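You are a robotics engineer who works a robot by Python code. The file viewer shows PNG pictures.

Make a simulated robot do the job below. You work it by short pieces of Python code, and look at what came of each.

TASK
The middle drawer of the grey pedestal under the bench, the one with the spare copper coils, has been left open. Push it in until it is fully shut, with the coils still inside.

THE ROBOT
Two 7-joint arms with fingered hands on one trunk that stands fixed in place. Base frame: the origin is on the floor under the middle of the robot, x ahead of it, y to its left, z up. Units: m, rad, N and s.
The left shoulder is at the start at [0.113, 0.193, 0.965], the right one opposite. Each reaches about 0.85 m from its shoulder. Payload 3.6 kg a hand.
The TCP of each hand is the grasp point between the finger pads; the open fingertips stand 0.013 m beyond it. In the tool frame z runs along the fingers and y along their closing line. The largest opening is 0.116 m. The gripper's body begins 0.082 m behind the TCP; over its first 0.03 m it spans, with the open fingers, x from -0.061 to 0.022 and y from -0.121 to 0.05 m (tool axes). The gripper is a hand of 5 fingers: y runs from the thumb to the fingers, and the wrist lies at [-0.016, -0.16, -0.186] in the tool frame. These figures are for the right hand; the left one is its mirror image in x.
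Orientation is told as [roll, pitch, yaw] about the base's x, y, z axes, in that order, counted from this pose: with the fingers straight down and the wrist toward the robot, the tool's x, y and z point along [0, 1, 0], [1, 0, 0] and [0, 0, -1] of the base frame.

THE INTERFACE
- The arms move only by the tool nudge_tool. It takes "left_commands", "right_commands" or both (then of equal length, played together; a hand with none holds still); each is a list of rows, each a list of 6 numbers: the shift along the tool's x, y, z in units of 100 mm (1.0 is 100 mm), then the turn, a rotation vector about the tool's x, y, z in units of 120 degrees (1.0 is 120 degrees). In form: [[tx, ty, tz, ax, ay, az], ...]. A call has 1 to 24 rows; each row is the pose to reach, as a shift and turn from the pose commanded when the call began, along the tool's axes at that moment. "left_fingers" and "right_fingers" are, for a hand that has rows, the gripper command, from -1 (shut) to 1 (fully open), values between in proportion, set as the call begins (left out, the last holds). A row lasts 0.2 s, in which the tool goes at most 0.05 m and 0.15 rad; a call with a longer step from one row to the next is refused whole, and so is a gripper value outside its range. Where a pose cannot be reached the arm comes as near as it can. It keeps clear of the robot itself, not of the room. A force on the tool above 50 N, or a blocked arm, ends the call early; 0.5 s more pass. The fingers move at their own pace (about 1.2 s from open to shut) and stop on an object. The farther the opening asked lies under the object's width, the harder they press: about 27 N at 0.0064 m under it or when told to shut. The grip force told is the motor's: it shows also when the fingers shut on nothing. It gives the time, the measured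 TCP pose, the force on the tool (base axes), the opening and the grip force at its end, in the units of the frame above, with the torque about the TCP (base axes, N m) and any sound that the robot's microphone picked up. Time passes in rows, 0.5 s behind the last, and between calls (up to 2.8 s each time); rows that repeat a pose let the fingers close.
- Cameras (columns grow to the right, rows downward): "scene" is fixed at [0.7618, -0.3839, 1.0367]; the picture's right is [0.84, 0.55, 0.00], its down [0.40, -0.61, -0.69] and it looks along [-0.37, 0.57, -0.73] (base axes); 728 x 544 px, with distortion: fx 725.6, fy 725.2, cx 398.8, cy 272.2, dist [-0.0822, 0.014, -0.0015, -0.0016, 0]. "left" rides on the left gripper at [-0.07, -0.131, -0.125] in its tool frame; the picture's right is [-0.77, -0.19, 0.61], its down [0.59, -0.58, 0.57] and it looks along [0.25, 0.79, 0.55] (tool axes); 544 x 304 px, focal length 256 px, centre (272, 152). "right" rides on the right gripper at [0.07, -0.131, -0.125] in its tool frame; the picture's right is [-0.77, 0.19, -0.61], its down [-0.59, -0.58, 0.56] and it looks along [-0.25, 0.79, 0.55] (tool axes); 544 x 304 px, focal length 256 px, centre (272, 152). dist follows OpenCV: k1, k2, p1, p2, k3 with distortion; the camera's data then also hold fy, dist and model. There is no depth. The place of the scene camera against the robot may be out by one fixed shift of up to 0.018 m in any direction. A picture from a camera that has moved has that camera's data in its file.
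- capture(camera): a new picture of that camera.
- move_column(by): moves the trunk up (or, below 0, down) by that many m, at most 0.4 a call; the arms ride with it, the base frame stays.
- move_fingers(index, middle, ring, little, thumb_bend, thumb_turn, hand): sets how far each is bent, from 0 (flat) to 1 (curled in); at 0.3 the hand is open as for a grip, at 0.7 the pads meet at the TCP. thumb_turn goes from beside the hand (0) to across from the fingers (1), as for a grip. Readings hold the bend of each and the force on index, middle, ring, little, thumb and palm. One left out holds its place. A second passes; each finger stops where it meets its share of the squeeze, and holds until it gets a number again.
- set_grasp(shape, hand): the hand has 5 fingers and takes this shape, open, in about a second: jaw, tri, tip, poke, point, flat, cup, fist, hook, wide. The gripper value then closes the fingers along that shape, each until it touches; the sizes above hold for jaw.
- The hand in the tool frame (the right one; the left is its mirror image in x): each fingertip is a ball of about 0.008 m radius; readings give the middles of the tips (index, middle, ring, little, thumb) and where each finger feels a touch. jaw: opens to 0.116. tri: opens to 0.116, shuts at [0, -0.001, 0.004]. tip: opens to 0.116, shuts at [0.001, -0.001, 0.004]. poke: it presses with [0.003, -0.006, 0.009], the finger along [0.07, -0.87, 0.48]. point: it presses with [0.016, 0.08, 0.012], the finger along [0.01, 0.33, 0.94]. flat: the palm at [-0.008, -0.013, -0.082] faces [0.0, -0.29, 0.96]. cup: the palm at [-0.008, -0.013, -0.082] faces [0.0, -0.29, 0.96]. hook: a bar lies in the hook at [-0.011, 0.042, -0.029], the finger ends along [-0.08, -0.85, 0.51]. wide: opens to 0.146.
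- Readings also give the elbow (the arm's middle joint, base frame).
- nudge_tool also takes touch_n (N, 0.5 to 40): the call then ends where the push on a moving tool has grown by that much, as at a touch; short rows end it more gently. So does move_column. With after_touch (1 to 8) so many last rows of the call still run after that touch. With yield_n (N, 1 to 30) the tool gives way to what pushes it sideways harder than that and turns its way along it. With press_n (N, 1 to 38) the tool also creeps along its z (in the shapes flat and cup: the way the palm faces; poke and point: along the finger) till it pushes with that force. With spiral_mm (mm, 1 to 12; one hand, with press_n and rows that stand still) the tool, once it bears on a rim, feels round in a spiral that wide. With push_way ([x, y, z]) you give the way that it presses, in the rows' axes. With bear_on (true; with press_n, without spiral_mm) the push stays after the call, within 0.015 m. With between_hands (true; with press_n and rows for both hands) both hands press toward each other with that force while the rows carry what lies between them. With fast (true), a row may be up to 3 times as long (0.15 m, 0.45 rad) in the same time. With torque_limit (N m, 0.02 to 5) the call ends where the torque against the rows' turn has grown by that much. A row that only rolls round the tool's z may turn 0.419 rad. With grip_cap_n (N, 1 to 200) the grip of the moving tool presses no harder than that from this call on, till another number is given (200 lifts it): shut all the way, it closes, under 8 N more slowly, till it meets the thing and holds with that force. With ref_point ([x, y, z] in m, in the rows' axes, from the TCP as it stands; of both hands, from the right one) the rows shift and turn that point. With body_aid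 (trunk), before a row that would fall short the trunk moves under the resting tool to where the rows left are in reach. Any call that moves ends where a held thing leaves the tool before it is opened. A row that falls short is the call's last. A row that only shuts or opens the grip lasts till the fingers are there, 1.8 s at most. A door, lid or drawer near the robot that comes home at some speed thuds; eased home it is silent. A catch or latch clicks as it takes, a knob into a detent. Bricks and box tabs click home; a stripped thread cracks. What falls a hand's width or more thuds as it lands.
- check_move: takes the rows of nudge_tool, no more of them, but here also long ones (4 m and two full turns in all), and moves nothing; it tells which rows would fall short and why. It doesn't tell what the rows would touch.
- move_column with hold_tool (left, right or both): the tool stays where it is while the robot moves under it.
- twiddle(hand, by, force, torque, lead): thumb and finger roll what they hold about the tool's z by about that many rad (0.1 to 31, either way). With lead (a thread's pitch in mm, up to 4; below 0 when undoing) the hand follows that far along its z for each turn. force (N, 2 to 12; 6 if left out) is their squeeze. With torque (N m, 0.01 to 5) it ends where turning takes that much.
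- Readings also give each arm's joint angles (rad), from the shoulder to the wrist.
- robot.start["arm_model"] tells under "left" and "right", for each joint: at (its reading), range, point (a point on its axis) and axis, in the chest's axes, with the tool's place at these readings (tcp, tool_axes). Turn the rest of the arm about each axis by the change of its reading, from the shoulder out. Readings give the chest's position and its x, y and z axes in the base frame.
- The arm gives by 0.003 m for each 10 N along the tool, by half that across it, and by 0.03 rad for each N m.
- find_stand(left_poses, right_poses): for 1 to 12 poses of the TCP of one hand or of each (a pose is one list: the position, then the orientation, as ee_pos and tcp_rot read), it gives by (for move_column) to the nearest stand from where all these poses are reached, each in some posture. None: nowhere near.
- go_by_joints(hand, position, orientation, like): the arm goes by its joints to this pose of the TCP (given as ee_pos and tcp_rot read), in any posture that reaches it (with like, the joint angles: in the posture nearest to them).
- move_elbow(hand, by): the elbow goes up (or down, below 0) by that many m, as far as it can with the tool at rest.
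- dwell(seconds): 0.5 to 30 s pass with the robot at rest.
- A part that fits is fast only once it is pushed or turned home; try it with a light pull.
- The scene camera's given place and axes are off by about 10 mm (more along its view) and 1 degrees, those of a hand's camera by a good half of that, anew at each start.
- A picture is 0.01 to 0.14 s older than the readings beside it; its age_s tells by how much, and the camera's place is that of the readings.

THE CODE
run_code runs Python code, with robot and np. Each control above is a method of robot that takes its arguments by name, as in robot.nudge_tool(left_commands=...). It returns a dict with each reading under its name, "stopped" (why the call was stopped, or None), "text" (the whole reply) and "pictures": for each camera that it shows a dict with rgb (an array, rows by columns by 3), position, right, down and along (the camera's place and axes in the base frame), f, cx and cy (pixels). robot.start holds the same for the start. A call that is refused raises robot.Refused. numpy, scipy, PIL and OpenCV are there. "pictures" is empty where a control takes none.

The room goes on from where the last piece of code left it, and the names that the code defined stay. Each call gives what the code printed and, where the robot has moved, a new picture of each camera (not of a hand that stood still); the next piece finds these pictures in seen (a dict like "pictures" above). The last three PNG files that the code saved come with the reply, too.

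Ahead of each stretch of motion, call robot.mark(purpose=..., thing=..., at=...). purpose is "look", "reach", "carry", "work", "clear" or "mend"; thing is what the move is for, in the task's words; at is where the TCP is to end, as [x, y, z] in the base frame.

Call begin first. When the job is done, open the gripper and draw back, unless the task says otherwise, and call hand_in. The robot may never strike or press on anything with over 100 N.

Request:
begin()

```text
The code runs in /workdir/runs/start0.
t: 0.0
left_ee_pos: [0.4299, 0.1683, 0.5805]
left_tcp_rot: [0.001, -0.002, -0.001]
left_force: [-0.3, -0.5, -0.9]
left_ft_torque: [-0.01, -0.01, -0.04]
left_opening: 0.116
left_finger_force: 0.1
left_shape: jaw
left_bend: [0.3, 0.3, 0.3, 0.3, 0.3, 0.98]
left_finger forces: [0.1, 0.1, 0.0, 0.0, 0.1, 0.0]
left_fingertips: [[-0.0088, 0.066, 0.0057], [0.0106, 0.0659, 0.0052], [0.0281, 0.0656, -0.0002], [0.044, 0.0656, -0.0201], [0.0, -0.0676, 0.0036]]
left_joint angles: [-0.113, 0.3, -0.215, 2.473, -0.096, -1.18, 0.374]
left_elbow: [0.0095, 0.2807, 0.6809]
right_ee_pos: [0.4443, -0.2307, 0.547]
right_tcp_rot: [0.0, 0.001, 0.002]
right_force: [-1.0, 0.4, 0.1]
right_ft_torque: [0.01, 0.01, -0.01]
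right_opening: 0.1159
right_finger_force: 0.1
right_shape: jaw
right_bend: [0.3, 0.3, 0.3, 0.3, 0.3, 0.98]
right_finger forces: [0.0, 0.1, 0.0, 0.1, 0.0, 0.1]
right_fingertips: [[0.0094, 0.0658, 0.0055], [-0.0105, 0.0663, 0.0054], [-0.0289, 0.0657, -0.0003], [-0.0439, 0.0662, -0.0196], [0.0008, -0.0675, 0.0041]]
right_joint angles: [-0.148, 0.3, 0.01, 2.321, 0.154, -0.997, 0.19]
right_elbow: [0.0015, -0.2825, 0.6911]
trunk travel left (down, up): [-0.163, 0.599]
chest position: [0.0976, 0.0006, 0.9703]
chest axes: [[0.9469, 0.0004, -0.3215], [-0.0004, 1.0, 0.0], [0.3215, 0.0001, 0.9469]]
at 0 s; pictures: scene, right, left
```

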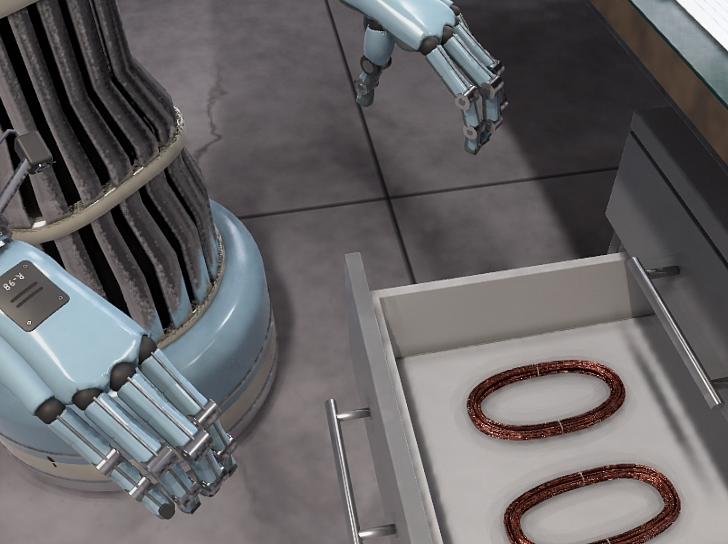

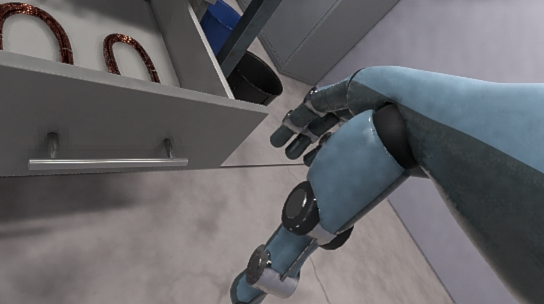

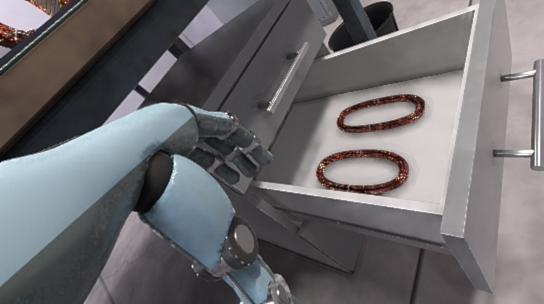

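```python
from PIL import Image
import cv2
S=robot.start
print(S.keys())
for k,p in S['pictures'].items():
    print(k,{a:(b if a!='rgb' else b.shape) for a,b in p.items()})
    im=Image.fromarray(p['rgb']); 
    s=2 if k=='scene' else 3
    im.resize((im.width*s,im.height*s),Image.LANCZOS).save(f'{k}0.png')
print(S['arm_model'])
```

```text
dict_keys(['stopped', 'text', 't', 'left_ee_pos', 'left_tcp_rot', 'left_force', 'left_ft_torque', 'left_opening', 'left_finger_force', 'left_shape', 'left_bend', 'left_finger forces', 'left_fingertips', 'left_joint angles', 'left_elbow', 'right_ee_pos', 'right_tcp_rot', 'right_force', 'right_ft_torque', 'right_opening', 'right_finger_force', 'right_shape', 'right_bend', 'right_finger forces', 'right_fingertips', 'right_joint angles', 'right_elbow', 'trunk travel left (down, up)', 'chest position', 'chest axes', 'pictures', 'arm_model'])
scene {'position': array([ 0.7618, -0.3839,  1.0367]), 'right': array([0.8371, 0.5471, 0.    ]), 'down': array([ 0.3985, -0.6097, -0.6851]), 'along': array([-0.3748,  0.5735, -0.7284]), 'f': 725.6, 'cx': 398.8, 'cy': 272.2, 'fy': 725.2, 'dist': array([-0.0822,  0.014 , -0.0015, -0.0016,  0.    ]), 'model': 'radial', 'age_s': 0.111, 'rgb': (544, 728, 3)}
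right {'position': array([ 0.3121, -0.1608,  0.6716]), 'right': array([ 0.1869, -0.7684,  0.612 ]), 'down': array([-0.5776, -0.5899, -0.5642]), 'along': array([ 0.7946, -0.2481, -0.5541]), 'f': 255.9, 'cx': 272.0, 'cy': 152.0, 'age_s': 0.138, 'rgb': (304, 544, 3)}
left {'position': array([0.3004, 0.0979, 0.7055]), 'right': array([-0.1864, -0.7687, -0.6118]), 'down': array([-0.5769,  0.5897, -0.5652]), 'along': array([ 0.7953,  0.2477, -0.5533]), 'f': 255.9, 'cx': 272.0, 'cy': 152.0, 'age_s': 0.121, 'rgb': (304, 544, 3)}
{'left': {'at': [-0.11275, 0.30055, -0.21433, 2.47383, -0.09669, -1.18072, 0.37315], 'range': [[-1.15192, 2.96706], [-0.40143, 2.56563], [-2.56563, 2.56563], [0.03491, 2.51327], [-2.86234, 2.86234], [-2.00713, 2.00713], [-3.00197, 3.00197]], 'point': [[0.0197, 0.1246, 0.0], [0.0175, 0.1926, 0.0001], [0.007, 0.2201, -0.0887], [0.0108, 0.2794, -0.3009], [0.0945, 0.2498, -0.2628], [0.2295, 0.1838, -0.1371], [0.28, 0.1838, -0.1588]], 'axis': [[0.0001, -0.9553, -0.2955], [0.9937, 0.0332, -0.1072], [0.1123, -0.2942, 0.9491], [-0.2114, -0.9404, -0.2665], [-0.6893, 0.3367, -0.6414], [-0.1435, -0.9313, -0.3347], [-0.9189, -0.0002, 0.3945]], 'slides': [False, False, False, False, False, False, False], 'tcp': [0.4411, 0.1677, -0.2621], 'tool_axes': [[-0.0003, 1.0, -0.0002], [0.9469, 0.0004, 0.3217], [0.3217, -0.0001, -0.9469]]}, 'right': {'at': [-0.14818, 0.3002, 0.01117, 2.32059, 0.15289, -0.99711, 0.19024], 'range': [[-1.15192, 2.96706], [-0.40143, 2.56563], [-2.56563, 2.56563], [0.03491, 2.51327], [-2.86234, 2.86234], [-2.00713, 2.00713], [-3.00197, 3.00197]], 'point': [[0.0197, -0.1245, 0.0], [0.0168, -0.1925, 0.0002], [0.003, -0.2199, -0.0882], [-0.0004, -0.2854, -0.2986], [0.0921, -0.278, -0.2714], [0.2535, -0.2467, -0.165], [0.3041, -0.2467, -0.1867]], 'axis':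 [[-0.0001, -0.9553, 0.2955], [-0.9891, 0.0436, 0.1407], [-0.1473, -0.2925, -0.9448], [-0.0111, -0.9547, 0.2973], [0.8242, 0.1596, 0.5433], [0.0753, -0.9818, 0.1742], [0.9187, 0.0004, -0.3949]], 'slides': [False, False, False, False, False, False, False], 'tcp': [0.465, -0.2305, -0.29], 'tool_axes': [[-0.0006, 1.0, -0.0005], [0.947, 0.0008, 0.3213], [0.3213, -0.0003, -0.947]]}}
at 0 s; pictures: scene0.png, right0.png, left0.png
```

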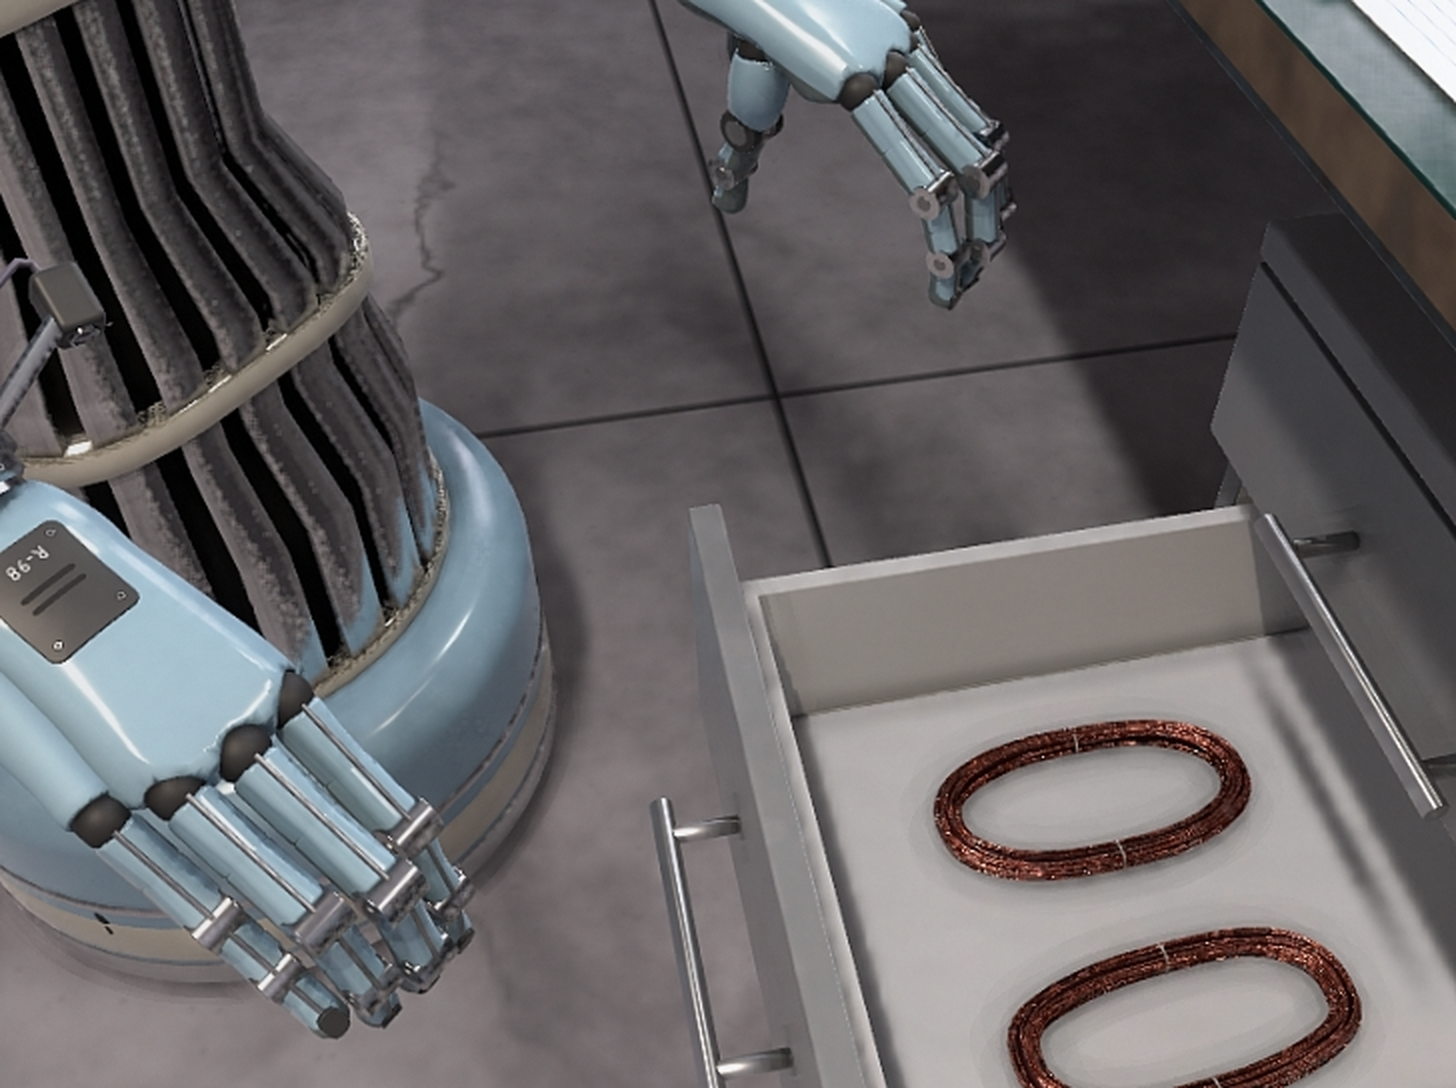

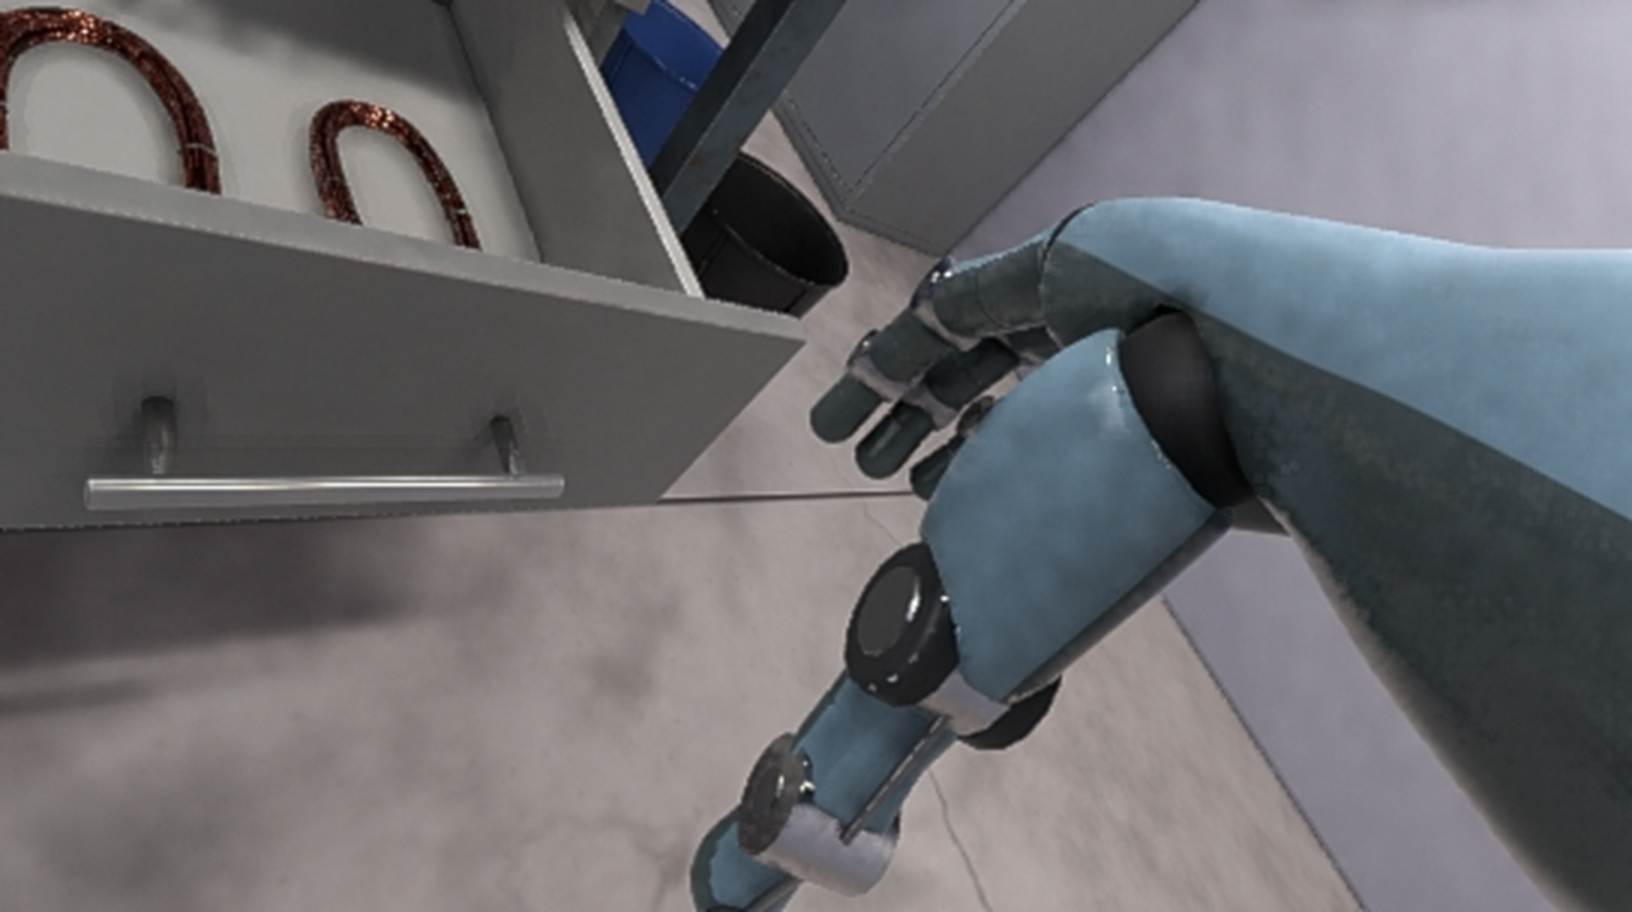

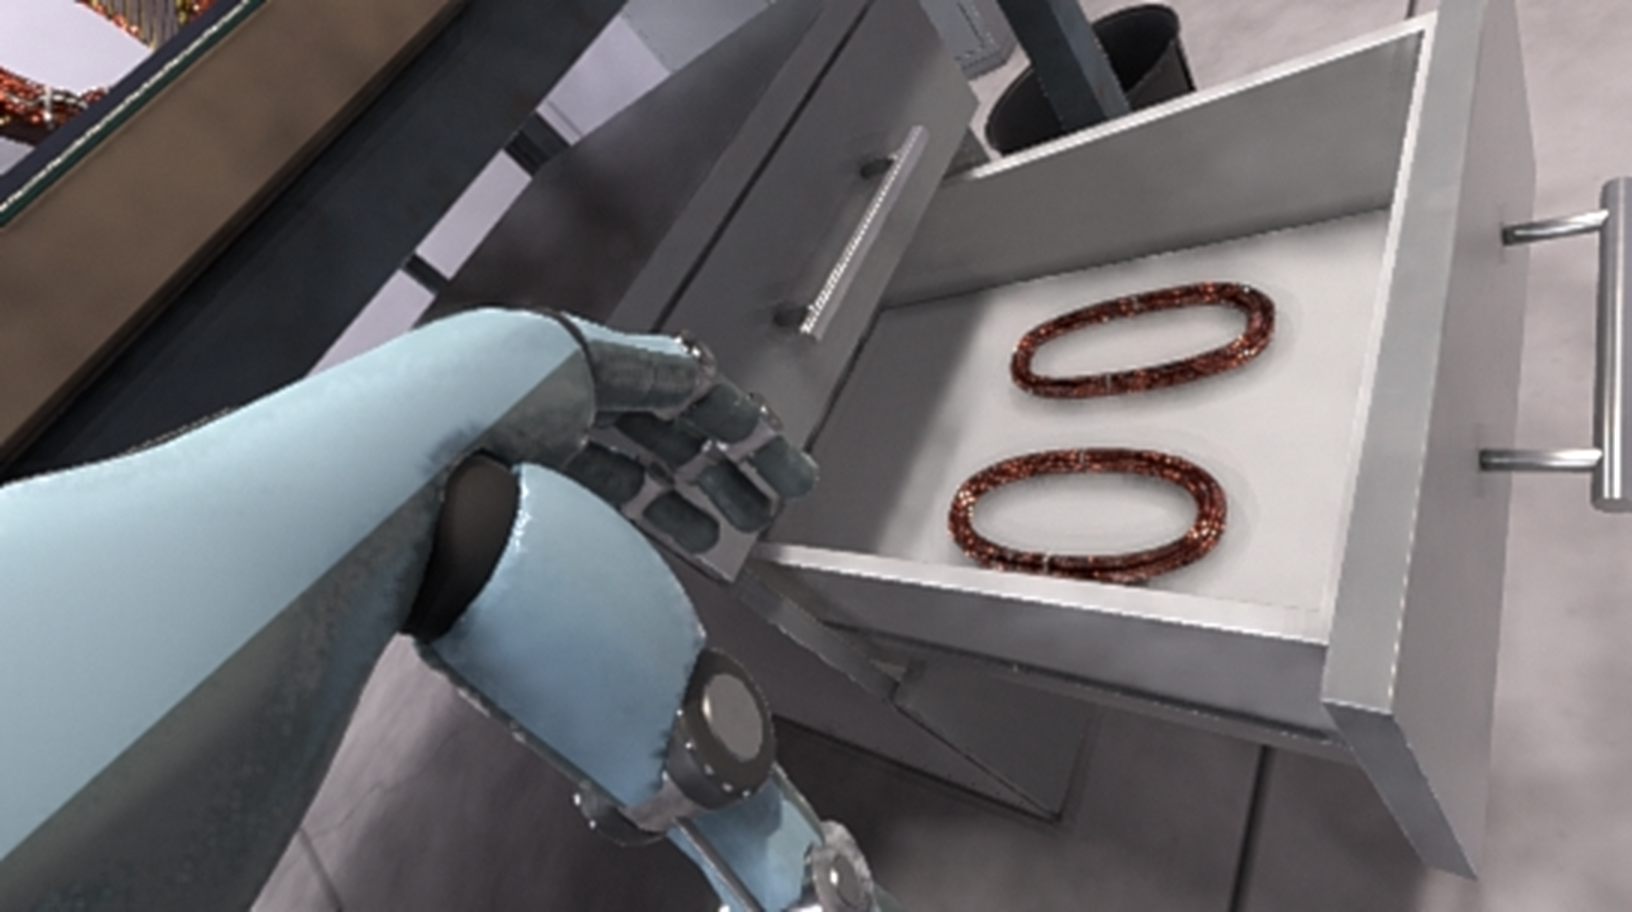

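```python
def ray(p,u,v):
    if 'dist' in p and p.get('dist') is not None:
        K=np.array([[p['f'],0,p['cx']],[0,p.get('fy',p['f']),p['cy']],[0,0,1]])
        x,y=cv2.undistortPoints(np.array([[[u,v]]],float),K,np.array(p['dist'],float))[0,0]
    else:
        x,y=(u-p['cx'])/p['f'],(v-p['cy'])/p['f']
    d=np.array(p['right'])*x+np.array(p['down'])*y+np.array(p['along'])
    return np.array(p['position']),d/np.linalg.norm(d)
def proj(p,X):
    X=np.array(X,float)-p['position']
    c=np.array([X@p['right'],X@p['down'],X@p['along']])
    K=np.array([[p['f'],0,p['cx']],[0,p.get('fy',p['f']),p['cy']],[0,0,1]])
    d=np.array(p['dist'],float) if p.get('dist') is not None else np.zeros(5)
    return cv2.projectPoints(c[None],np.zeros(3),np.zeros(3),K,d)[0][0,0]
def tri(rs):
    A=np.zeros((3,3));b=np.zeros(3)
    for o,d in rs:
        M=np.eye(3)-np.outer(d,d);A+=M;b+=M@o
    X=np.linalg.solve(A,b)
    return X,[round(float(np.linalg.norm(np.cross(X-o,d))),4) for o,d in rs]
P0=S['pictures']
sc={'scene':2,'left':3,'right':3}
obs={
'front TL outer':{'scene':(691,509),'left':(1393,714)},
'front TL inner':{'scene':(718,505),'left':(1324,702)},
'handle L':{'scene':(661,804),'left':(1614,503),'right':(88,494)},
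'handle R':{'left':(1620,182),'right':(562,485)},
'post L':{'scene':(737,826),'left':(1484,460),'right':(158,407)},
'post R':{'scene':(790,1060),'left':(1506,235),'right':(502,424)},
'top handle L':{'scene':(1267,517),'left':(810,333)},
'top handle R':{'scene':(1435,810),'left':(918,131)},
'top post L':{'scene':(1355,541),'left':(783,318)},
'top front BL':{'scene':(1212,430),'left':(733,582)},
'l index':{'scene':(944,293),'left':(795,474)},
}
X={}
for n,o in obs.items():
    X[n],e=tri([ray(P0[c],u/sc[c]-0.33,v/sc[c]-0.33) for c,(u,v) in o.items()])
    print(n,X[n].round(4),e)
R0=np.array([[0,1,0],[1,0,0],[0,0,-1]]).T.astype(float)
for h in ['left','right']:
    for t in S[h+'_fingertips']:
        W=np.array(S[h+'_ee_pos'])+R0@np.array(t)
        print(h,W.round(4),(proj(P0['scene'],W)*2).round(),(proj(P0[h],W)*3).round())
```

```text
front TL outer [0.3962 0.0685 0.4523] [0.0023, 0.0023]
front TL inner [0.4071 0.08   0.4522] [0.0027, 0.0027]
handle L [ 0.461  -0.0488  0.3646] [0.0091, 0.0034, 0.0086]
handle R [ 0.5811 -0.1658  0.3695] [0.0054, 0.0054]
post L [ 0.5026 -0.0365  0.3635] [0.0092, 0.0038, 0.0095]
post R [ 0.599  -0.1311  0.3593] [0.0083, 0.0044, 0.0099]
top handle L [0.6813 0.1688 0.5136] [0.0042, 0.0042]
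top handle R [0.8073 0.0473 0.5102] [0.0017, 0.0017]
top post L [0.7249 0.1819 0.5102] [0.0035, 0.0035]
top front BL [0.618  0.2876 0.4531] [0.0025, 0.0025]
l index [0.4901 0.1677 0.576 ] [0.0029, 0.0029]
left [0.4959 0.1595 0.5748] [942. 311.] [804. 448.]
left [0.4958 0.1789 0.5753] [960. 291.] [757. 483.]
left [0.4955 0.1964 0.5807] [976. 266.] [706. 506.]
left [0.4955 0.2123 0.6006] [994. 220.] [625. 501.]
left [0.3623 0.1683 0.5769] [739. 218.] [889. 893.]
right [ 0.5101 -0.2213  0.5415] [478. 911.] [828. 439.]
right [ 0.5106 -0.2412  0.5416] [444. 950.] [875. 475.]
right [ 0.51   -0.2596  0.5473] [406. 980.] [929. 499.]
right [ 0.5105 -0.2746  0.5666] [366. 988.] [1006.  493.]
right [ 0.3768 -0.2299  0.5429] [222. 764.] [741. 873.]
at 0 s; pictures: none, as the robot has not moved
```

```python
avg={}
for c in ['scene','left','right']:
    ims=[robot.capture(camera=c)['pictures'][c]['rgb'].astype(float) for i in range(4)]
    avg[c]=np.mean(ims+[P0[c]['rgb'].astype(float)],0)
from PIL import ImageDraw
def crop(img,box,s,name,gamma=0.7,step=20,marks=()):
    a=(255*(np.clip(img,0,255)/255)**gamma).astype(np.uint8)
    im=Image.fromarray(a).crop(box); im=im.resize((im.width*s,im.height*s),Image.BICUBIC)
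    d=ImageDraw.Draw(im)
    for u in range((box[0]//step+1)*step,box[2],step):
        x=(u-box[0]+0.5)*s; d.line([x,0,x,8],fill=(255,255,0)); d.text((x+2,8),str(u),fill=(255,255,0))
    for v in range((box[1]//step+1)*step,box[3],step):
        y=(v-box[1]+0.5)*s; d.line([0,y,8,y],fill=(255,255,0)); d.text((10,y-4),str(v),fill=(255,255,0))
    for (u,v) in marks:
        x=(u-box[0]+0.5)*s;y=(v-box[1]+0.5)*s; d.ellipse([x-3,y-3,x+3,y+3],outline=(0,255,0))
    im.save(name)
crop(avg['scene'],(528,0,728,280),5,'a.png',0.55)
crop(avg['left'],(0,0,350,304),4,'b.png',0.55)
crop(avg['scene'],(300,230,460,544),4,'c.png',0.8)
```

```text
at 0 s; pictures: a.png, b.png, c.png
```

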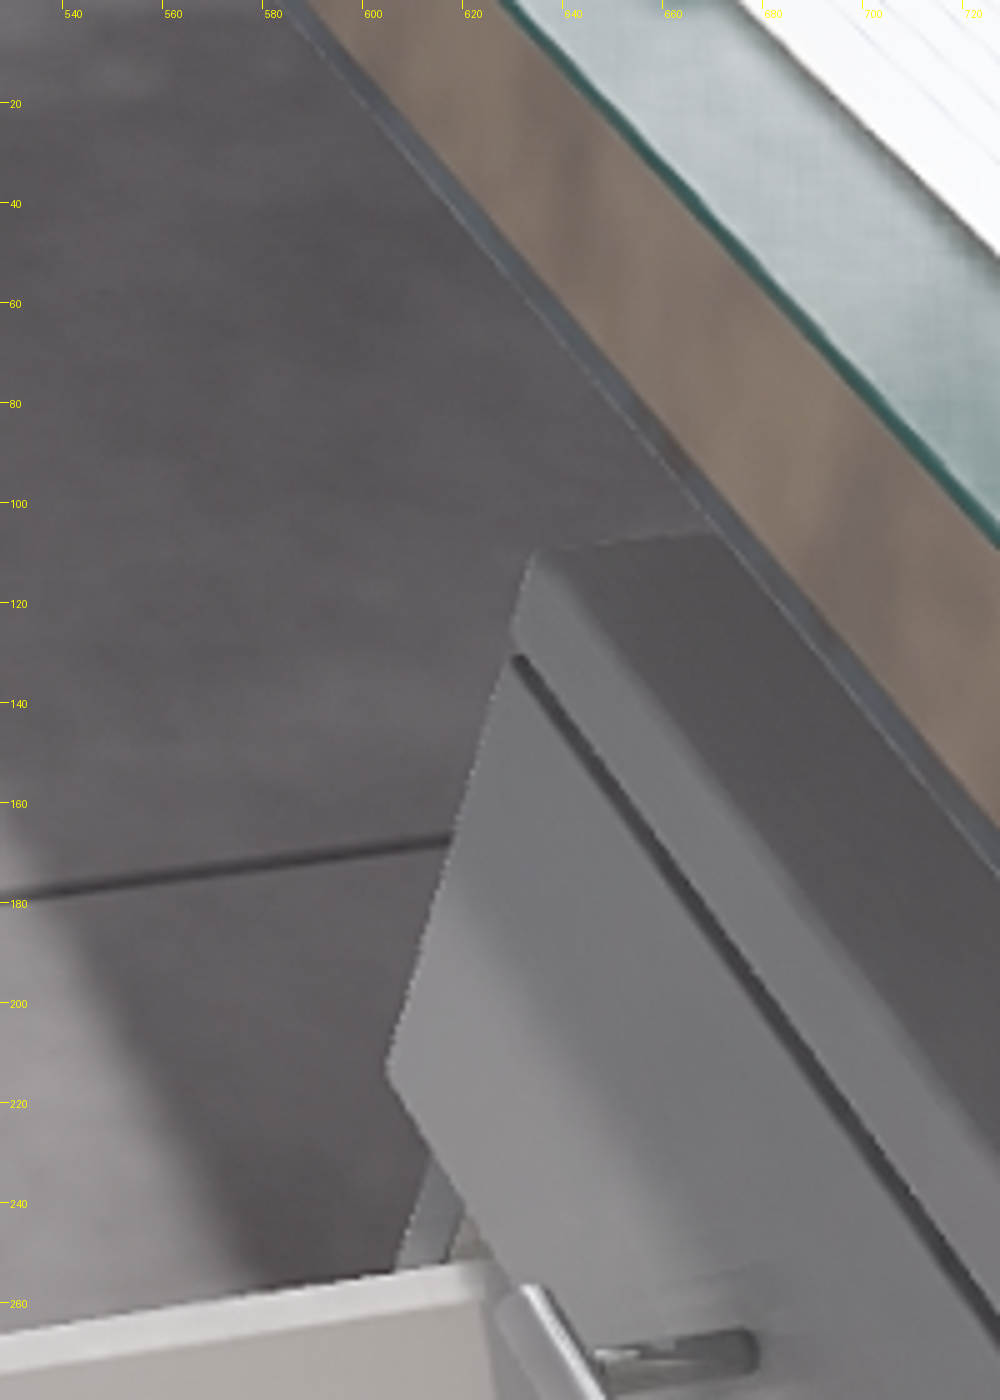

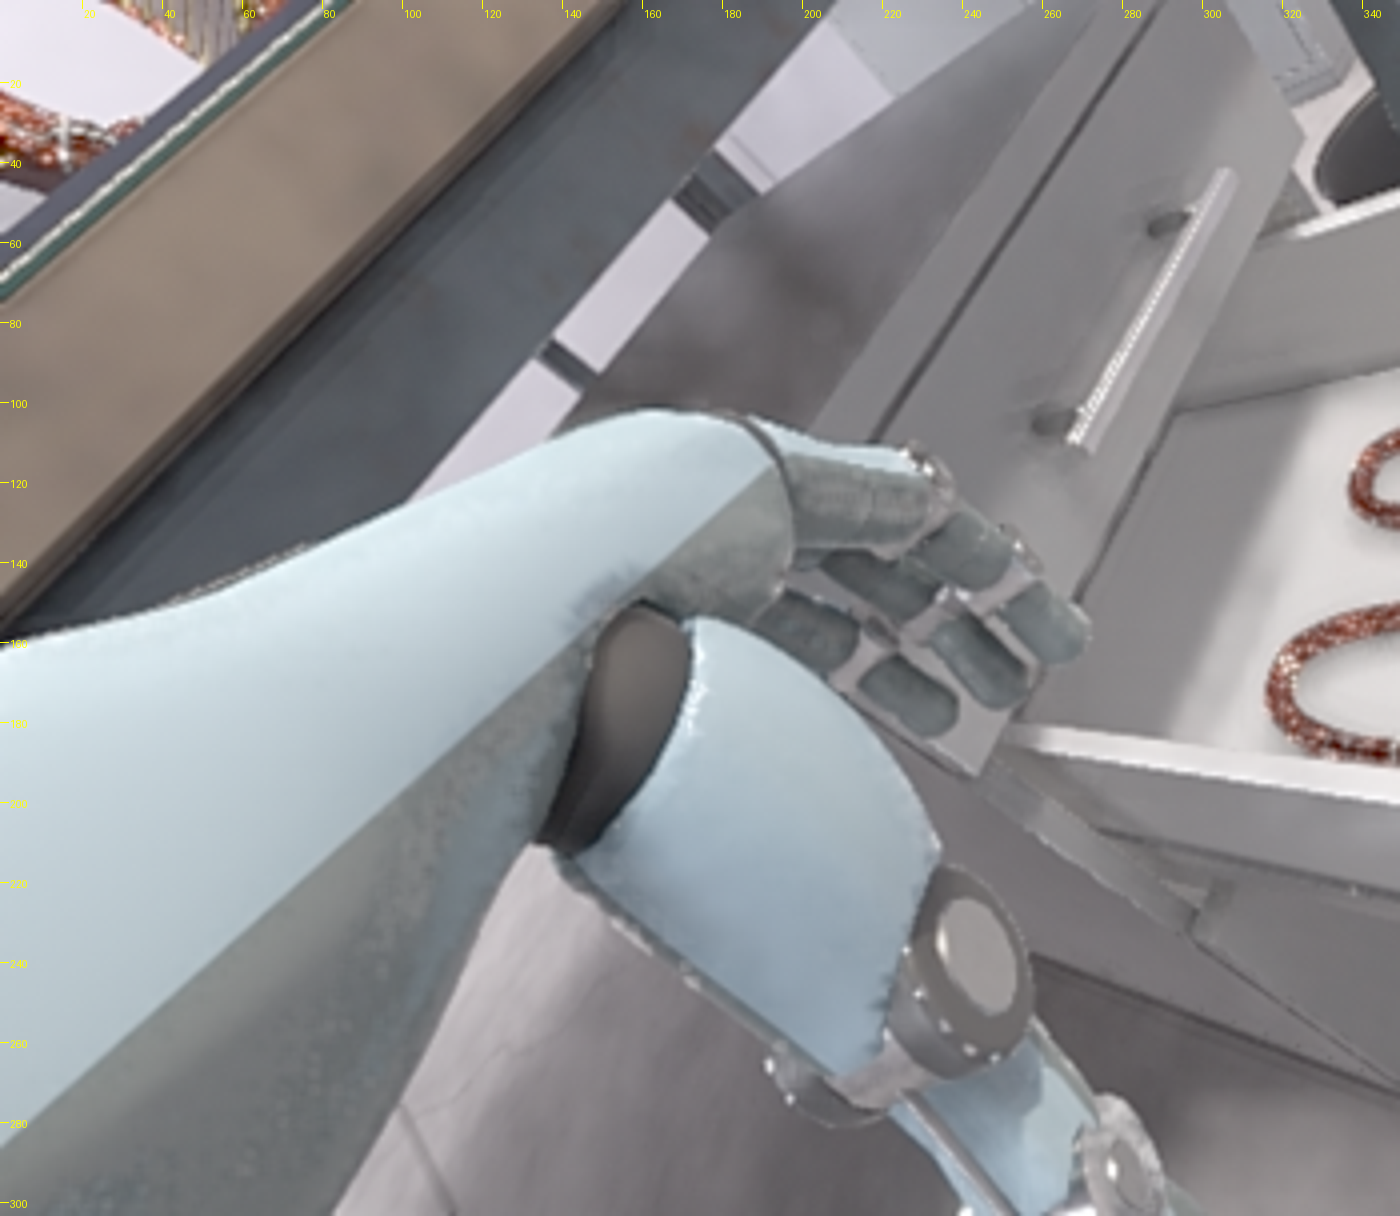

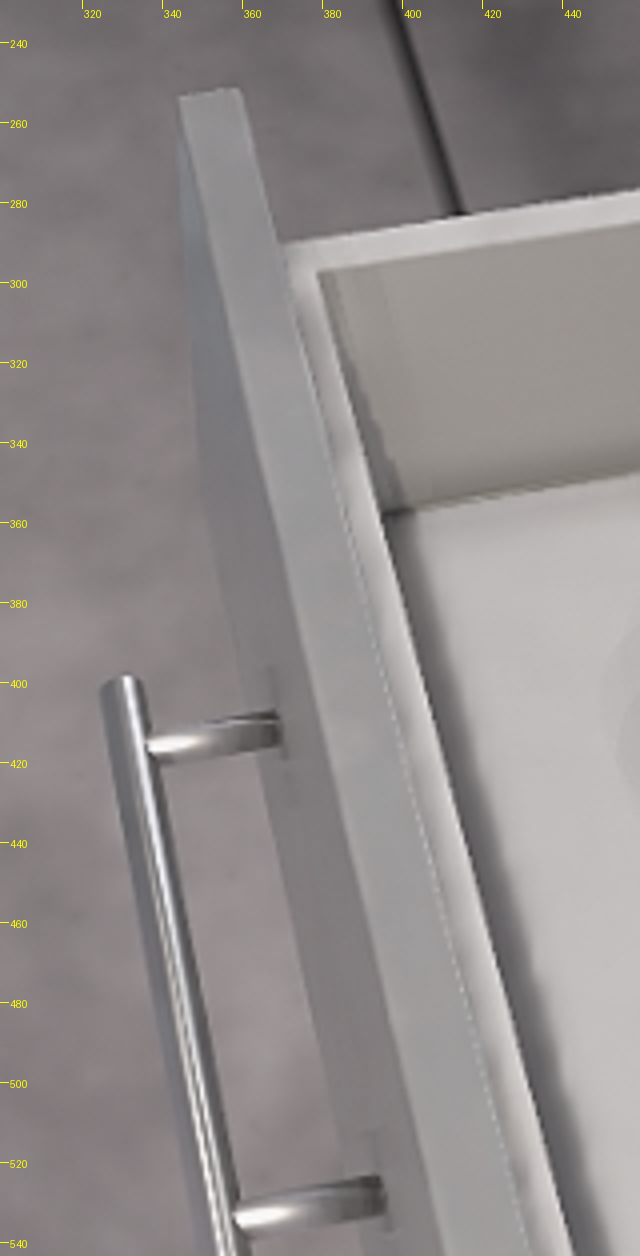

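```python
from scipy.optimize import least_squares
from scipy.spatial.transform import Rotation as Rot
names=['psi','ox','oy','W','d','zt','zb','zh','hs','hl','hp','z1b','z1t','z1h','ztop','th','nb','zbt','zbb']
x0=dict(psi=0.79,ox=0.77,oy=0.135,W=0.215,d=0.31,zt=0.452,zb=0.28,zh=0.363,hs=0.038,hl=0.085,hp=0.067,z1b=0.455,z1t=0.57,z1h=0.512,ztop=0.59,th=0.017,nb=-0.05,zbt=0.75,zbb=0.71)
def frame(m):
    n=np.array([np.cos(m['psi']),np.sin(m['psi']),0]);t=np.array([n[1],-n[0],0]);O=np.array([m['ox'],m['oy'],0])
    return O,n,t
def Wp(m,a,b,z):
    O,n,t=frame(m);return O+a*n+b*t+np.array([0,0,z])
def camc(c,v):
    p=dict(P0[c]);R=Rot.from_rotvec(v[3:]).as_matrix()
    p['position']=p['position']+v[:3]
    for k in['right','down','along']:p[k]=R@p[k]
    return p
def f3(u,v):return (u/3-.33,v/3-.33)
def f2(u,v):return (u/2-.25,v/2-.25)
def fa(u,v):return (528+u/5-.5,v/5-.5)
def fb(u,v):return (u/4-.5,v/4-.5)
def fc(u,v):return (300+u/4-.5,230+v/4-.5)
pts=[
(lambda m:(-m['d'],-m['W'],m['zt']),{'scene':fc(178,96),'left':f3(1393,714)}),
(lambda m:(-m['d']+m['th'],-m['W'],m['zt']),{'scene':fc(238,87),'left':f3(1324,702)}),
(lambda m:(-m['d'],-m['W'],m['zb']),{'left':f3(1476,878)}),
(lambda m:(-m['d'],m['W'],m['zt']),{'right':f3(806,341)}),
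(lambda m:(-m['d'],m['W'],m['zb']),{'right':f3(662,497),'left':f3(1536,160)}),
(lambda m:(-m['d']-m['hs'],-m['hl'],m['zh']),{'scene':fc(122,690),'left':f3(1616,501),'right':f3(88,494)}),
(lambda m:(-m['d']-m['hs'],m['hl'],m['zh']),{'left':f3(1622,186),'right':f3(560,485)}),
(lambda m:(-m['d'],-m['hp'],m['zh']),{'scene':fc(274,728),'left':f3(1484,460),'right':f3(158,409)}),
(lambda m:(-m['d'],m['hp'],m['zh']),{'scene':fc(378,1196),'left':f3(1507,235),'right':f3(502,425)}),
(lambda m:(-m['hs'],-m['hl'],m['z1h']),{'scene':fa(521,1303),'left':fb(1080,443)}),
(lambda m:(-m['hs'],m['hl'],m['z1h']),{'scene':f2(1434,810),'left':fb(1228,176)}),
(lambda m:(0,-m['hp'],m['z1h']),{'scene':fa(745,1350),'left':fb(1043,424)}),
(lambda m:(0,m['hp'],m['z1h']),{'left':fb(1157,226)}),
(lambda m:(0,-m['W'],m['z1b']),{'scene':fa(386,1075),'left':fb(977,776)}),
(lambda m:(0,m['W'],m['z1b']),{'left':fb(1304,135)}),
(lambda m:(0,-m['W'],m['z1t']),{'scene':fa(510,661)}),
(lambda m:(0,-m['W'],m['ztop']),{'scene':fa(533,553)}),
]
lines=[ # lines along t: (n,z), pixels
(lambda m:(-m['d'],m['zt']),{'scene':[fc(445,1250)],'right':[f3(0,195),f3(400,268)],'left':[f3(1483,10)]}),
(lambda m:(-m['d'],m['zb']),{'right':[f3(10,528),f3(330,513)],'scene':[fc(340,1150),fc(250,720)]}),
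(lambda m:(0,m['z1t']),{'scene':[fa(990,1345)],'left':[fb(1160,8),fb(885,432)]}),
(lambda m:(0,m['ztop']),{'scene':[fa(990,1170)],'left':[fb(810,425),fb(1100,5)]}),
(lambda m:(m['nb'],m['zbt']),{'scene':[fa(497,2),fa(998,552)],'left':[fb(2,303),fb(362,2)]}),
(lambda m:(m['nb'],m['zbb']),{'scene':[fa(308,2),fa(998,826)],'left':[fb(2,600),fb(608,2)]}),
]
tipobs=[('left',0,f2(944,292)),('left',4,f2(729,197)),('right',3,f2(333,1018))]
def res(x):
    m=dict(zip(names,x[:len(names)]));v=x[len(names):].reshape(3,6)
    C={c:camc(c,v[i]) for i,c in enumerate(['scene','left','right'])}
    r=[]
    for f,o in pts:
        for c,uv in o.items(): r+=list((proj(C[c],Wp(m,*f(m)))-uv)/1.0)
    O,n,t=frame(m)
    for f,o in lines:
        a,z=f(m)
        for c,L in o.items():
            for uv in L:
                o_,d_=ray(C[c],*uv);Q=Wp(m,a,0,z)
                N=np.cross(t,Q-o_);N/=np.linalg.norm(N)
                r.append(N@d_*C[c]['f']/1.0)
    for h,i,uv in tipobs[:2]:
        Wt=np.array(S[h+'_ee_pos'])+R0@np.array(S[h+'_fingertips'][i])
        r+=list((proj(C['scene'],Wt)-uv)/3.0)
    r+=list(v[0,:3]/0.012)+list(v[0,3:]/0.012)
    for i in(1,2): r+=list(v[i,:3]/0.004)+list(v[i,3:]/0.007)
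    return np.array(r)
sol=least_squares(res,np.r_[[x0[k] for k in names],np.zeros(18)],loss='soft_l1')
M=dict(zip(names,sol.x));V=sol.x[len(names):].reshape(3,6)
cov=np.linalg.inv(sol.jac.T@sol.jac);sd=np.sqrt(np.diag(cov))
for i,k in enumerate(names):print(k,round(M[k],4),'+-',round(sd[i],4))
print(V.round(4));print(res(sol.x).round(1))
O,n,t=frame(M);print(O,n,t,np.degrees(M['psi']))
def loc(X):
    X=np.array(X,float);return np.array([(X-O)@n,(X-O)@t,X[2]]).round(3)
for k in['left_ee_pos','right_ee_pos','left_elbow','right_elbow']:print(k,loc(S[k]))
```

```text
psi 0.7838 +- 0.0056
ox 0.7701 +- 0.0063
oy 0.1334 +- 0.0043
W 0.2142 +- 0.0035
d 0.3073 +- 0.005
zt 0.4483 +- 0.0047
zb 0.276 +- 0.0073
zh 0.3574 +- 0.0059
hs 0.0391 +- 0.0008
hl 0.0858 +- 0.0015
hp 0.0662 +- 0.0012
z1b 0.4534 +- 0.0048
z1t 0.5709 +- 0.0036
z1h 0.5122 +- 0.0041
ztop 0.5971 +- 0.0034
th 0.0168 +- 0.0009
nb -0.0804 +- 0.0022
zbt 0.7567 +- 0.0034
zbb 0.7262 +- 0.0033
[[-0.0084  0.0072 -0.0232  0.0114 -0.0085 -0.0026]
 [ 0.0008 -0.0015  0.0004 -0.0001 -0.0033  0.0027]
 [-0.0011 -0.0056 -0.0117 -0.0009  0.0001 -0.0025]]
[-0.1 -0.2  0.4 -0.1 -0.  -0.   0.1 -0.7  1.  -0.2  1.3 -0.1 -0.2  0.6
  0.4  0.1  0.  -0.2 -0.1  0.9  0.8  0.9 -0.2 -0.1 -0.6  0.5  1.3 -0.4
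 -0.7  0.1 -0.3 -0.5  0.5 -0.5 -0.9  0.1 -0.5 -1.   0.3  0.6 -0.3  0.8
  0.1  0.6  0.1 -0.3  0.3 -0.2 -0.8  0.  -0.7 -0.1 -0.3 -0.1  0.1 -0.2
  1.5 -0.6 -1.4 -0.3 -0.1  0.3  1.7  0.7  0.2  0.8 -0.9 -0.4  0.  -0.1
 -0.1  0.3 -0.  -0.4 -0.1  0.1  0.  -0.5  0.8 -0.1  0.4  0.2 -0.1 -0.5
 -0.9  0.6  0.1  0.5 -0.7  0.6 -1.9  1.  -0.7 -0.2  0.2 -0.4  0.1 -0.
 -0.5  0.4 -0.3 -1.4 -2.9 -0.1  0.  -0.4]
[0.77009748 0.13335167 0.        ] [0.70825633 0.70595536 0.        ] [ 0.70595536 -0.70825633  0.        ] 44.90677759311879
left_ee_pos [-0.216 -0.265  0.58 ]
right_ee_pos [-0.488  0.028  0.547]
left_elbow [-0.435 -0.641  0.681]
right_elbow [-0.838 -0.248  0.691]
at 0 s; pictures: none, as the robot has not moved
```

```python
def Rof(rpy):return Rot.from_euler('xyz',rpy).as_matrix()@R0
def rpyof(R):return Rot.from_matrix(R@R0.T).as_euler('xyz')
def Lw(a,b,z):return O+a*n+b*t+np.array([0,0,z])
def row(p0,Ra,p,R):
    return list(Ra.T@(p-p0)/0.1)+list(Rot.from_matrix(Ra.T@R).as_rotvec()/np.radians(120))
pR=np.array(S['right_ee_pos']);RR=Rof(S['right_tcp_rot'])
tipf=np.array([-0.005,0.134,-0.031])
for yaw,pitch,tt in[(45,0,0),(45,10,-0.03),(35,10,-0.03),(30,10,-0.04),(40,5,-0.05)]:
    rpy=np.radians([0,pitch,yaw]);R=Rof(rpy)
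    ps=[Lw(a,tt,0.41)-R@tipf for a in(-0.35,-0.2,-0.1,-0.05,0.0,0.015)]
    r=robot.check_move(right_commands=[row(pR,RR,p,R) for p in ps])
    print(yaw,pitch,tt,r['text'])
    print(robot.find_stand(right_poses=[list(p)+list(rpy) for p in ps])['text'])
```

```text
45 0 0 right hand would fall short: row 6 (row 6: the arm is stretched; short by 0.013 m and 0.0 rad; the last pose is in reach with the trunk moved by -0.1 m; with body_aid the robot looks for a place from which the rows are in reach)
right fingertips at the last pose, as now bent (base frame): [[0.723, 0.106, 0.374], [0.736, 0.092, 0.374], [0.749, 0.079, 0.379], [0.76, 0.068, 0.399], [0.635, 0.005, 0.375]]
by: -0.1
45 10 -0.03 every row is in reach
right fingertips at the last pose, as now bent (base frame): [[0.698, 0.123, 0.386], [0.711, 0.11, 0.386], [0.725, 0.098, 0.391], [0.738, 0.089, 0.411], [0.612, 0.024, 0.41]]
by: -0.1
35 10 -0.03 every row is in reach
right fingertips at the last pose, as now bent (base frame): [[0.692, 0.135, 0.386], [0.702, 0.119, 0.386], [0.713, 0.105, 0.391], [0.725, 0.094, 0.411], [0.589, 0.052, 0.41]]
by: -0.1
30 10 -0.04 every row is in reach
right fingertips at the last pose, as now bent (base frame): [[0.682, 0.148, 0.386], [0.692, 0.131, 0.386], [0.701, 0.116, 0.391], [0.712, 0.104, 0.411], [0.573, 0.075, 0.41]]
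by: -0.1
40 5 -0.05 every row is in reach
right fingertips at the last pose, as now bent (base frame): [[0.682, 0.144, 0.38], [0.694, 0.13, 0.38], [0.706, 0.116, 0.385], [0.718, 0.105, 0.405], [0.586, 0.053, 0.392]]
by: -0.1
at 0 s; pictures: scene
```

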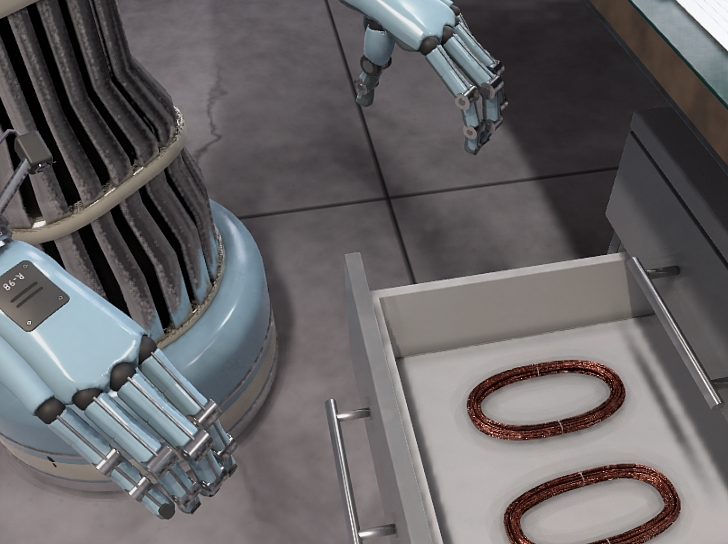

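```python
for yaw,pitch,tt,z in[(45,10,-0.03,0.41),(40,10,-0.03,0.41),(35,10,-0.03,0.41),(40,10,-0.05,0.415),(40,15,-0.05,0.415),(35,15,-0.05,0.415),(40,5,-0.05,0.415),(40,10,-0.07,0.415)]:
    rpy=np.radians([0,pitch,yaw]);R=Rof(rpy)
    aa=(-0.35,-0.2,-0.1,-0.05,0.0,0.01,0.02,0.03,0.04,0.05,0.06)
    ps=[Lw(a,tt,z)-R@tipf for a in aa]
    r=robot.check_move(right_commands=[row(pR,RR,p,R) for p in ps])
    print(yaw,pitch,tt,z,r['text'].split('\n')[0][:330])
print(r.keys())
```

```text
45 10 -0.03 0.41 right hand would fall short: row 9, 10, 11 (row 9: the arm is stretched; short by 0.009 m and 0.0 rad; the last pose is in reach with the trunk moved by -0.1 m; with body_aid the robot looks for a place from which the rows are in reach)
40 10 -0.03 0.41 right hand would fall short: row 10, 11 (row 10: the arm is stretched; short by 0.01 m and 0.0 rad; the last pose is in reach with the trunk moved by -0.1 m; with body_aid the robot looks for a place from which the rows are in reach)
35 10 -0.03 0.41 right hand would fall short: row 10, 11 (row 10: the arm is stretched; short by 0.004 m and 0.0 rad; the last pose is in reach with the trunk moved by -0.1 m; with body_aid the robot looks for a place from which the rows are in reach)
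40 10 -0.05 0.415 right hand would fall short: row 11 (row 11: the arm is stretched; short by 0.009 m and 0.0 rad; the last pose is in reach with the trunk moved by -0.1 m; with body_aid the robot looks for a place from which the rows are in reach)
40 15 -0.05 0.415 right hand would fall short: row 11 (row 11: the arm is stretched; short by 0.011 m and 0.0 rad; the last pose is in reach with the trunk moved by -0.1 m; with body_aid the robot looks for a place from which the rows are in reach)
35 15 -0.05 0.415 right hand would fall short: row 11 (row 11: the arm is stretched; short by 0.007 m and 0.0 rad; the last pose is in reach with the trunk moved by -0.1 m; with body_aid the robot looks for a place from which the rows are in reach)
40 5 -0.05 0.415 right hand would fall short: row 11 (row 11: the arm is stretched; short by 0.01 m and 0.0 rad; the last pose is in reach with the trunk moved by -0.1 m; with body_aid the robot looks for a place from which the rows are in reach)
40 10 -0.07 0.415 every row is in reach
dict_keys(['stopped', 'text', 'every row is in reach', 'right fingertips at the last pose, as now bent (base frame)', 'pictures'])
at 0 s; pictures: scene
```

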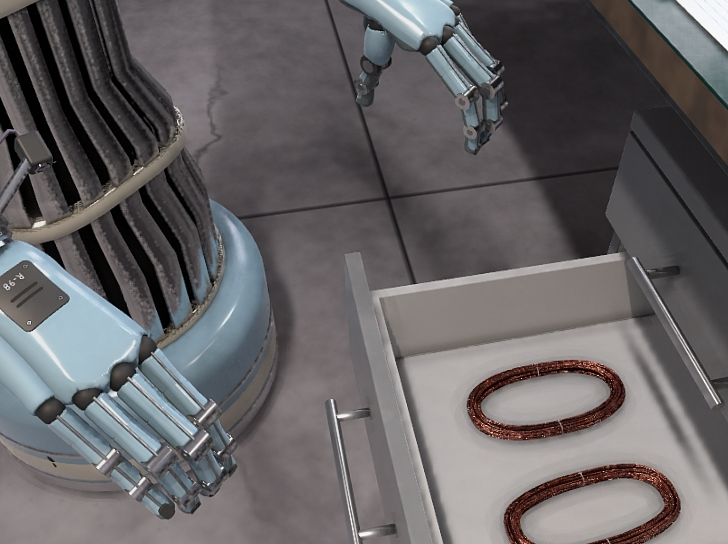

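```python
rpyP=np.radians([0,10,42]);RP=Rof(rpyP);TT=-0.05;ZZ=0.413
robot.mark(purpose='reach',thing='middle drawer of the grey pedestal',at=list((Lw(-0.335,TT,ZZ)-RP@tipf).round(3)))
r=robot.set_grasp(shape='flat',hand='right')
tips=np.array(r['right_fingertips']);print(tips)
i=np.argmax([(RP@q)@n for q in tips]);tipc=tips[i];print('leading',i,[round((RP@q)@n,4) for q in tips])
def tcp_for(a,tt=TT,z=ZZ):   # a: place of the leading fingertip's front along the runners
    return Lw(a-0.008,tt,z)-RP@tipc
pc=np.array(r['right_ee_pos']);Rc=Rof(r['right_tcp_rot'])
goal=tcp_for(-0.332)
ctrl=goal-0.035*n+np.array([0,0,0.01])
rv=Rot.from_matrix(Rc.T@RP).as_rotvec()
N=11;rows=[];prev=pc
for k in range(1,N+1):
    s=k/N;s=0.5-0.5*np.cos(np.pi*s)
    p=(1-s)**2*pc+2*s*(1-s)*ctrl+s*s*goal
    R=Rc@Rot.from_rotvec(rv*s).as_matrix()
    rows.append(row(pc,Rc,p,R));print(loc(p+R@tipc),round(np.linalg.norm(p-prev),3));prev=p
ck=robot.check_move(right_commands=rows);print(ck['text'])
if 'every row is in reach' in ck['text']:
    r=robot.nudge_tool(right_commands=rows);print(r['text'])
    cmd_p,cmd_R=goal,RP
```

```text
[[ 0.0133  0.1138 -0.0348]
 [-0.012   0.1262 -0.0269]
 [-0.0356  0.114  -0.0301]
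 [-0.0587  0.0844 -0.0412]
 [ 0.0493  0.0471 -0.0589]]
leading 1 [np.float64(0.1186), np.float64(0.1282), np.float64(0.1155), np.float64(0.0872), np.float64(0.059)]
[-0.406  0.121  0.568] 0.006
[-0.403  0.106  0.553] 0.018
[-0.398  0.084  0.529] 0.026
[-0.392  0.058  0.503] 0.03
[-0.383  0.031  0.476] 0.029
[-0.373  0.006  0.453] 0.024
[-0.363 -0.015  0.436] 0.018
[-0.354 -0.031  0.424] 0.012
[-0.347 -0.042  0.417] 0.007
[-0.342 -0.048  0.414] 0.004
[-0.34  -0.05   0.413] 0.001
every row is in reach
right fingertips at the last pose, as now bent (base frame): [[0.469, -0.059, 0.422], [0.493, -0.071, 0.413], [0.5, -0.096, 0.418], [0.496, -0.132, 0.434], [0.399, -0.074, 0.458]]
t: 3.5
left_ee_pos: [0.43, 0.1682, 0.5803]
left_tcp_rot: [0.001, -0.002, -0.001]
left_force: [-0.5, 1.0, -0.5]
left_ft_torque: [0.01, -0.03, -0.02]
left_opening: 0.116
left_finger_force: 0.1
left_shape: jaw
left_bend: [0.3, 0.3, 0.3, 0.3, 0.3, 0.98]
left_finger forces: [0.0, 0.1, 0.1, 0.0, 0.0, 0.1]
left_fingertips: [[-0.0088, 0.066, 0.0057], [0.0106, 0.0659, 0.0052], [0.0281, 0.0656, -0.0002], [0.044, 0.0656, -0.0201], [0.0, -0.0676, 0.0036]]
left_joint angles: [-0.113, 0.3, -0.215, 2.473, -0.096, -1.18, 0.374]
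left_elbow: [0.0095, 0.2807, 0.6809]
right_ee_pos: [0.3899, -0.1484, 0.4076]
right_tcp_rot: [-0.001, 0.171, 0.733]
right_force: [0.9, -0.3, 0.4]
right_ft_torque: [0.0, 0.03, -0.01]
right_opening: 0.1081
right_finger_force: 0.1
right_shape: flat
right_bend: [0.01, 0.0, 0.0, 0.0, 0.8, 0.01]
right_finger forces: [0.1, 0.1, 0.0, 0.0, 0.0, 0.0]
right_fingertips: [[0.0131, 0.1145, -0.0359], [-0.0111, 0.1289, -0.0316], [-0.0359, 0.1165, -0.0355], [-0.061, 0.0858, -0.0451], [0.0416, 0.0513, -0.0618]]
right_joint angles: [0.047, 0.712, -0.466, 1.897, 0.602, -0.642, -0.216]
right_elbow: [0.0749, -0.3856, 0.7206]
right joints allow a turn about the tool's z of: [0.698, -3.142]
trunk travel left (down, up): [-0.163, 0.599]
chest position: [0.0977, 0.0005, 0.9703]
chest axes: [[0.9469, 0.0, -0.3216], [0.0, 1.0, 0.0001], [0.3216, -0.0001, 0.9469]]
at 4 s; pictures: scene, right
```

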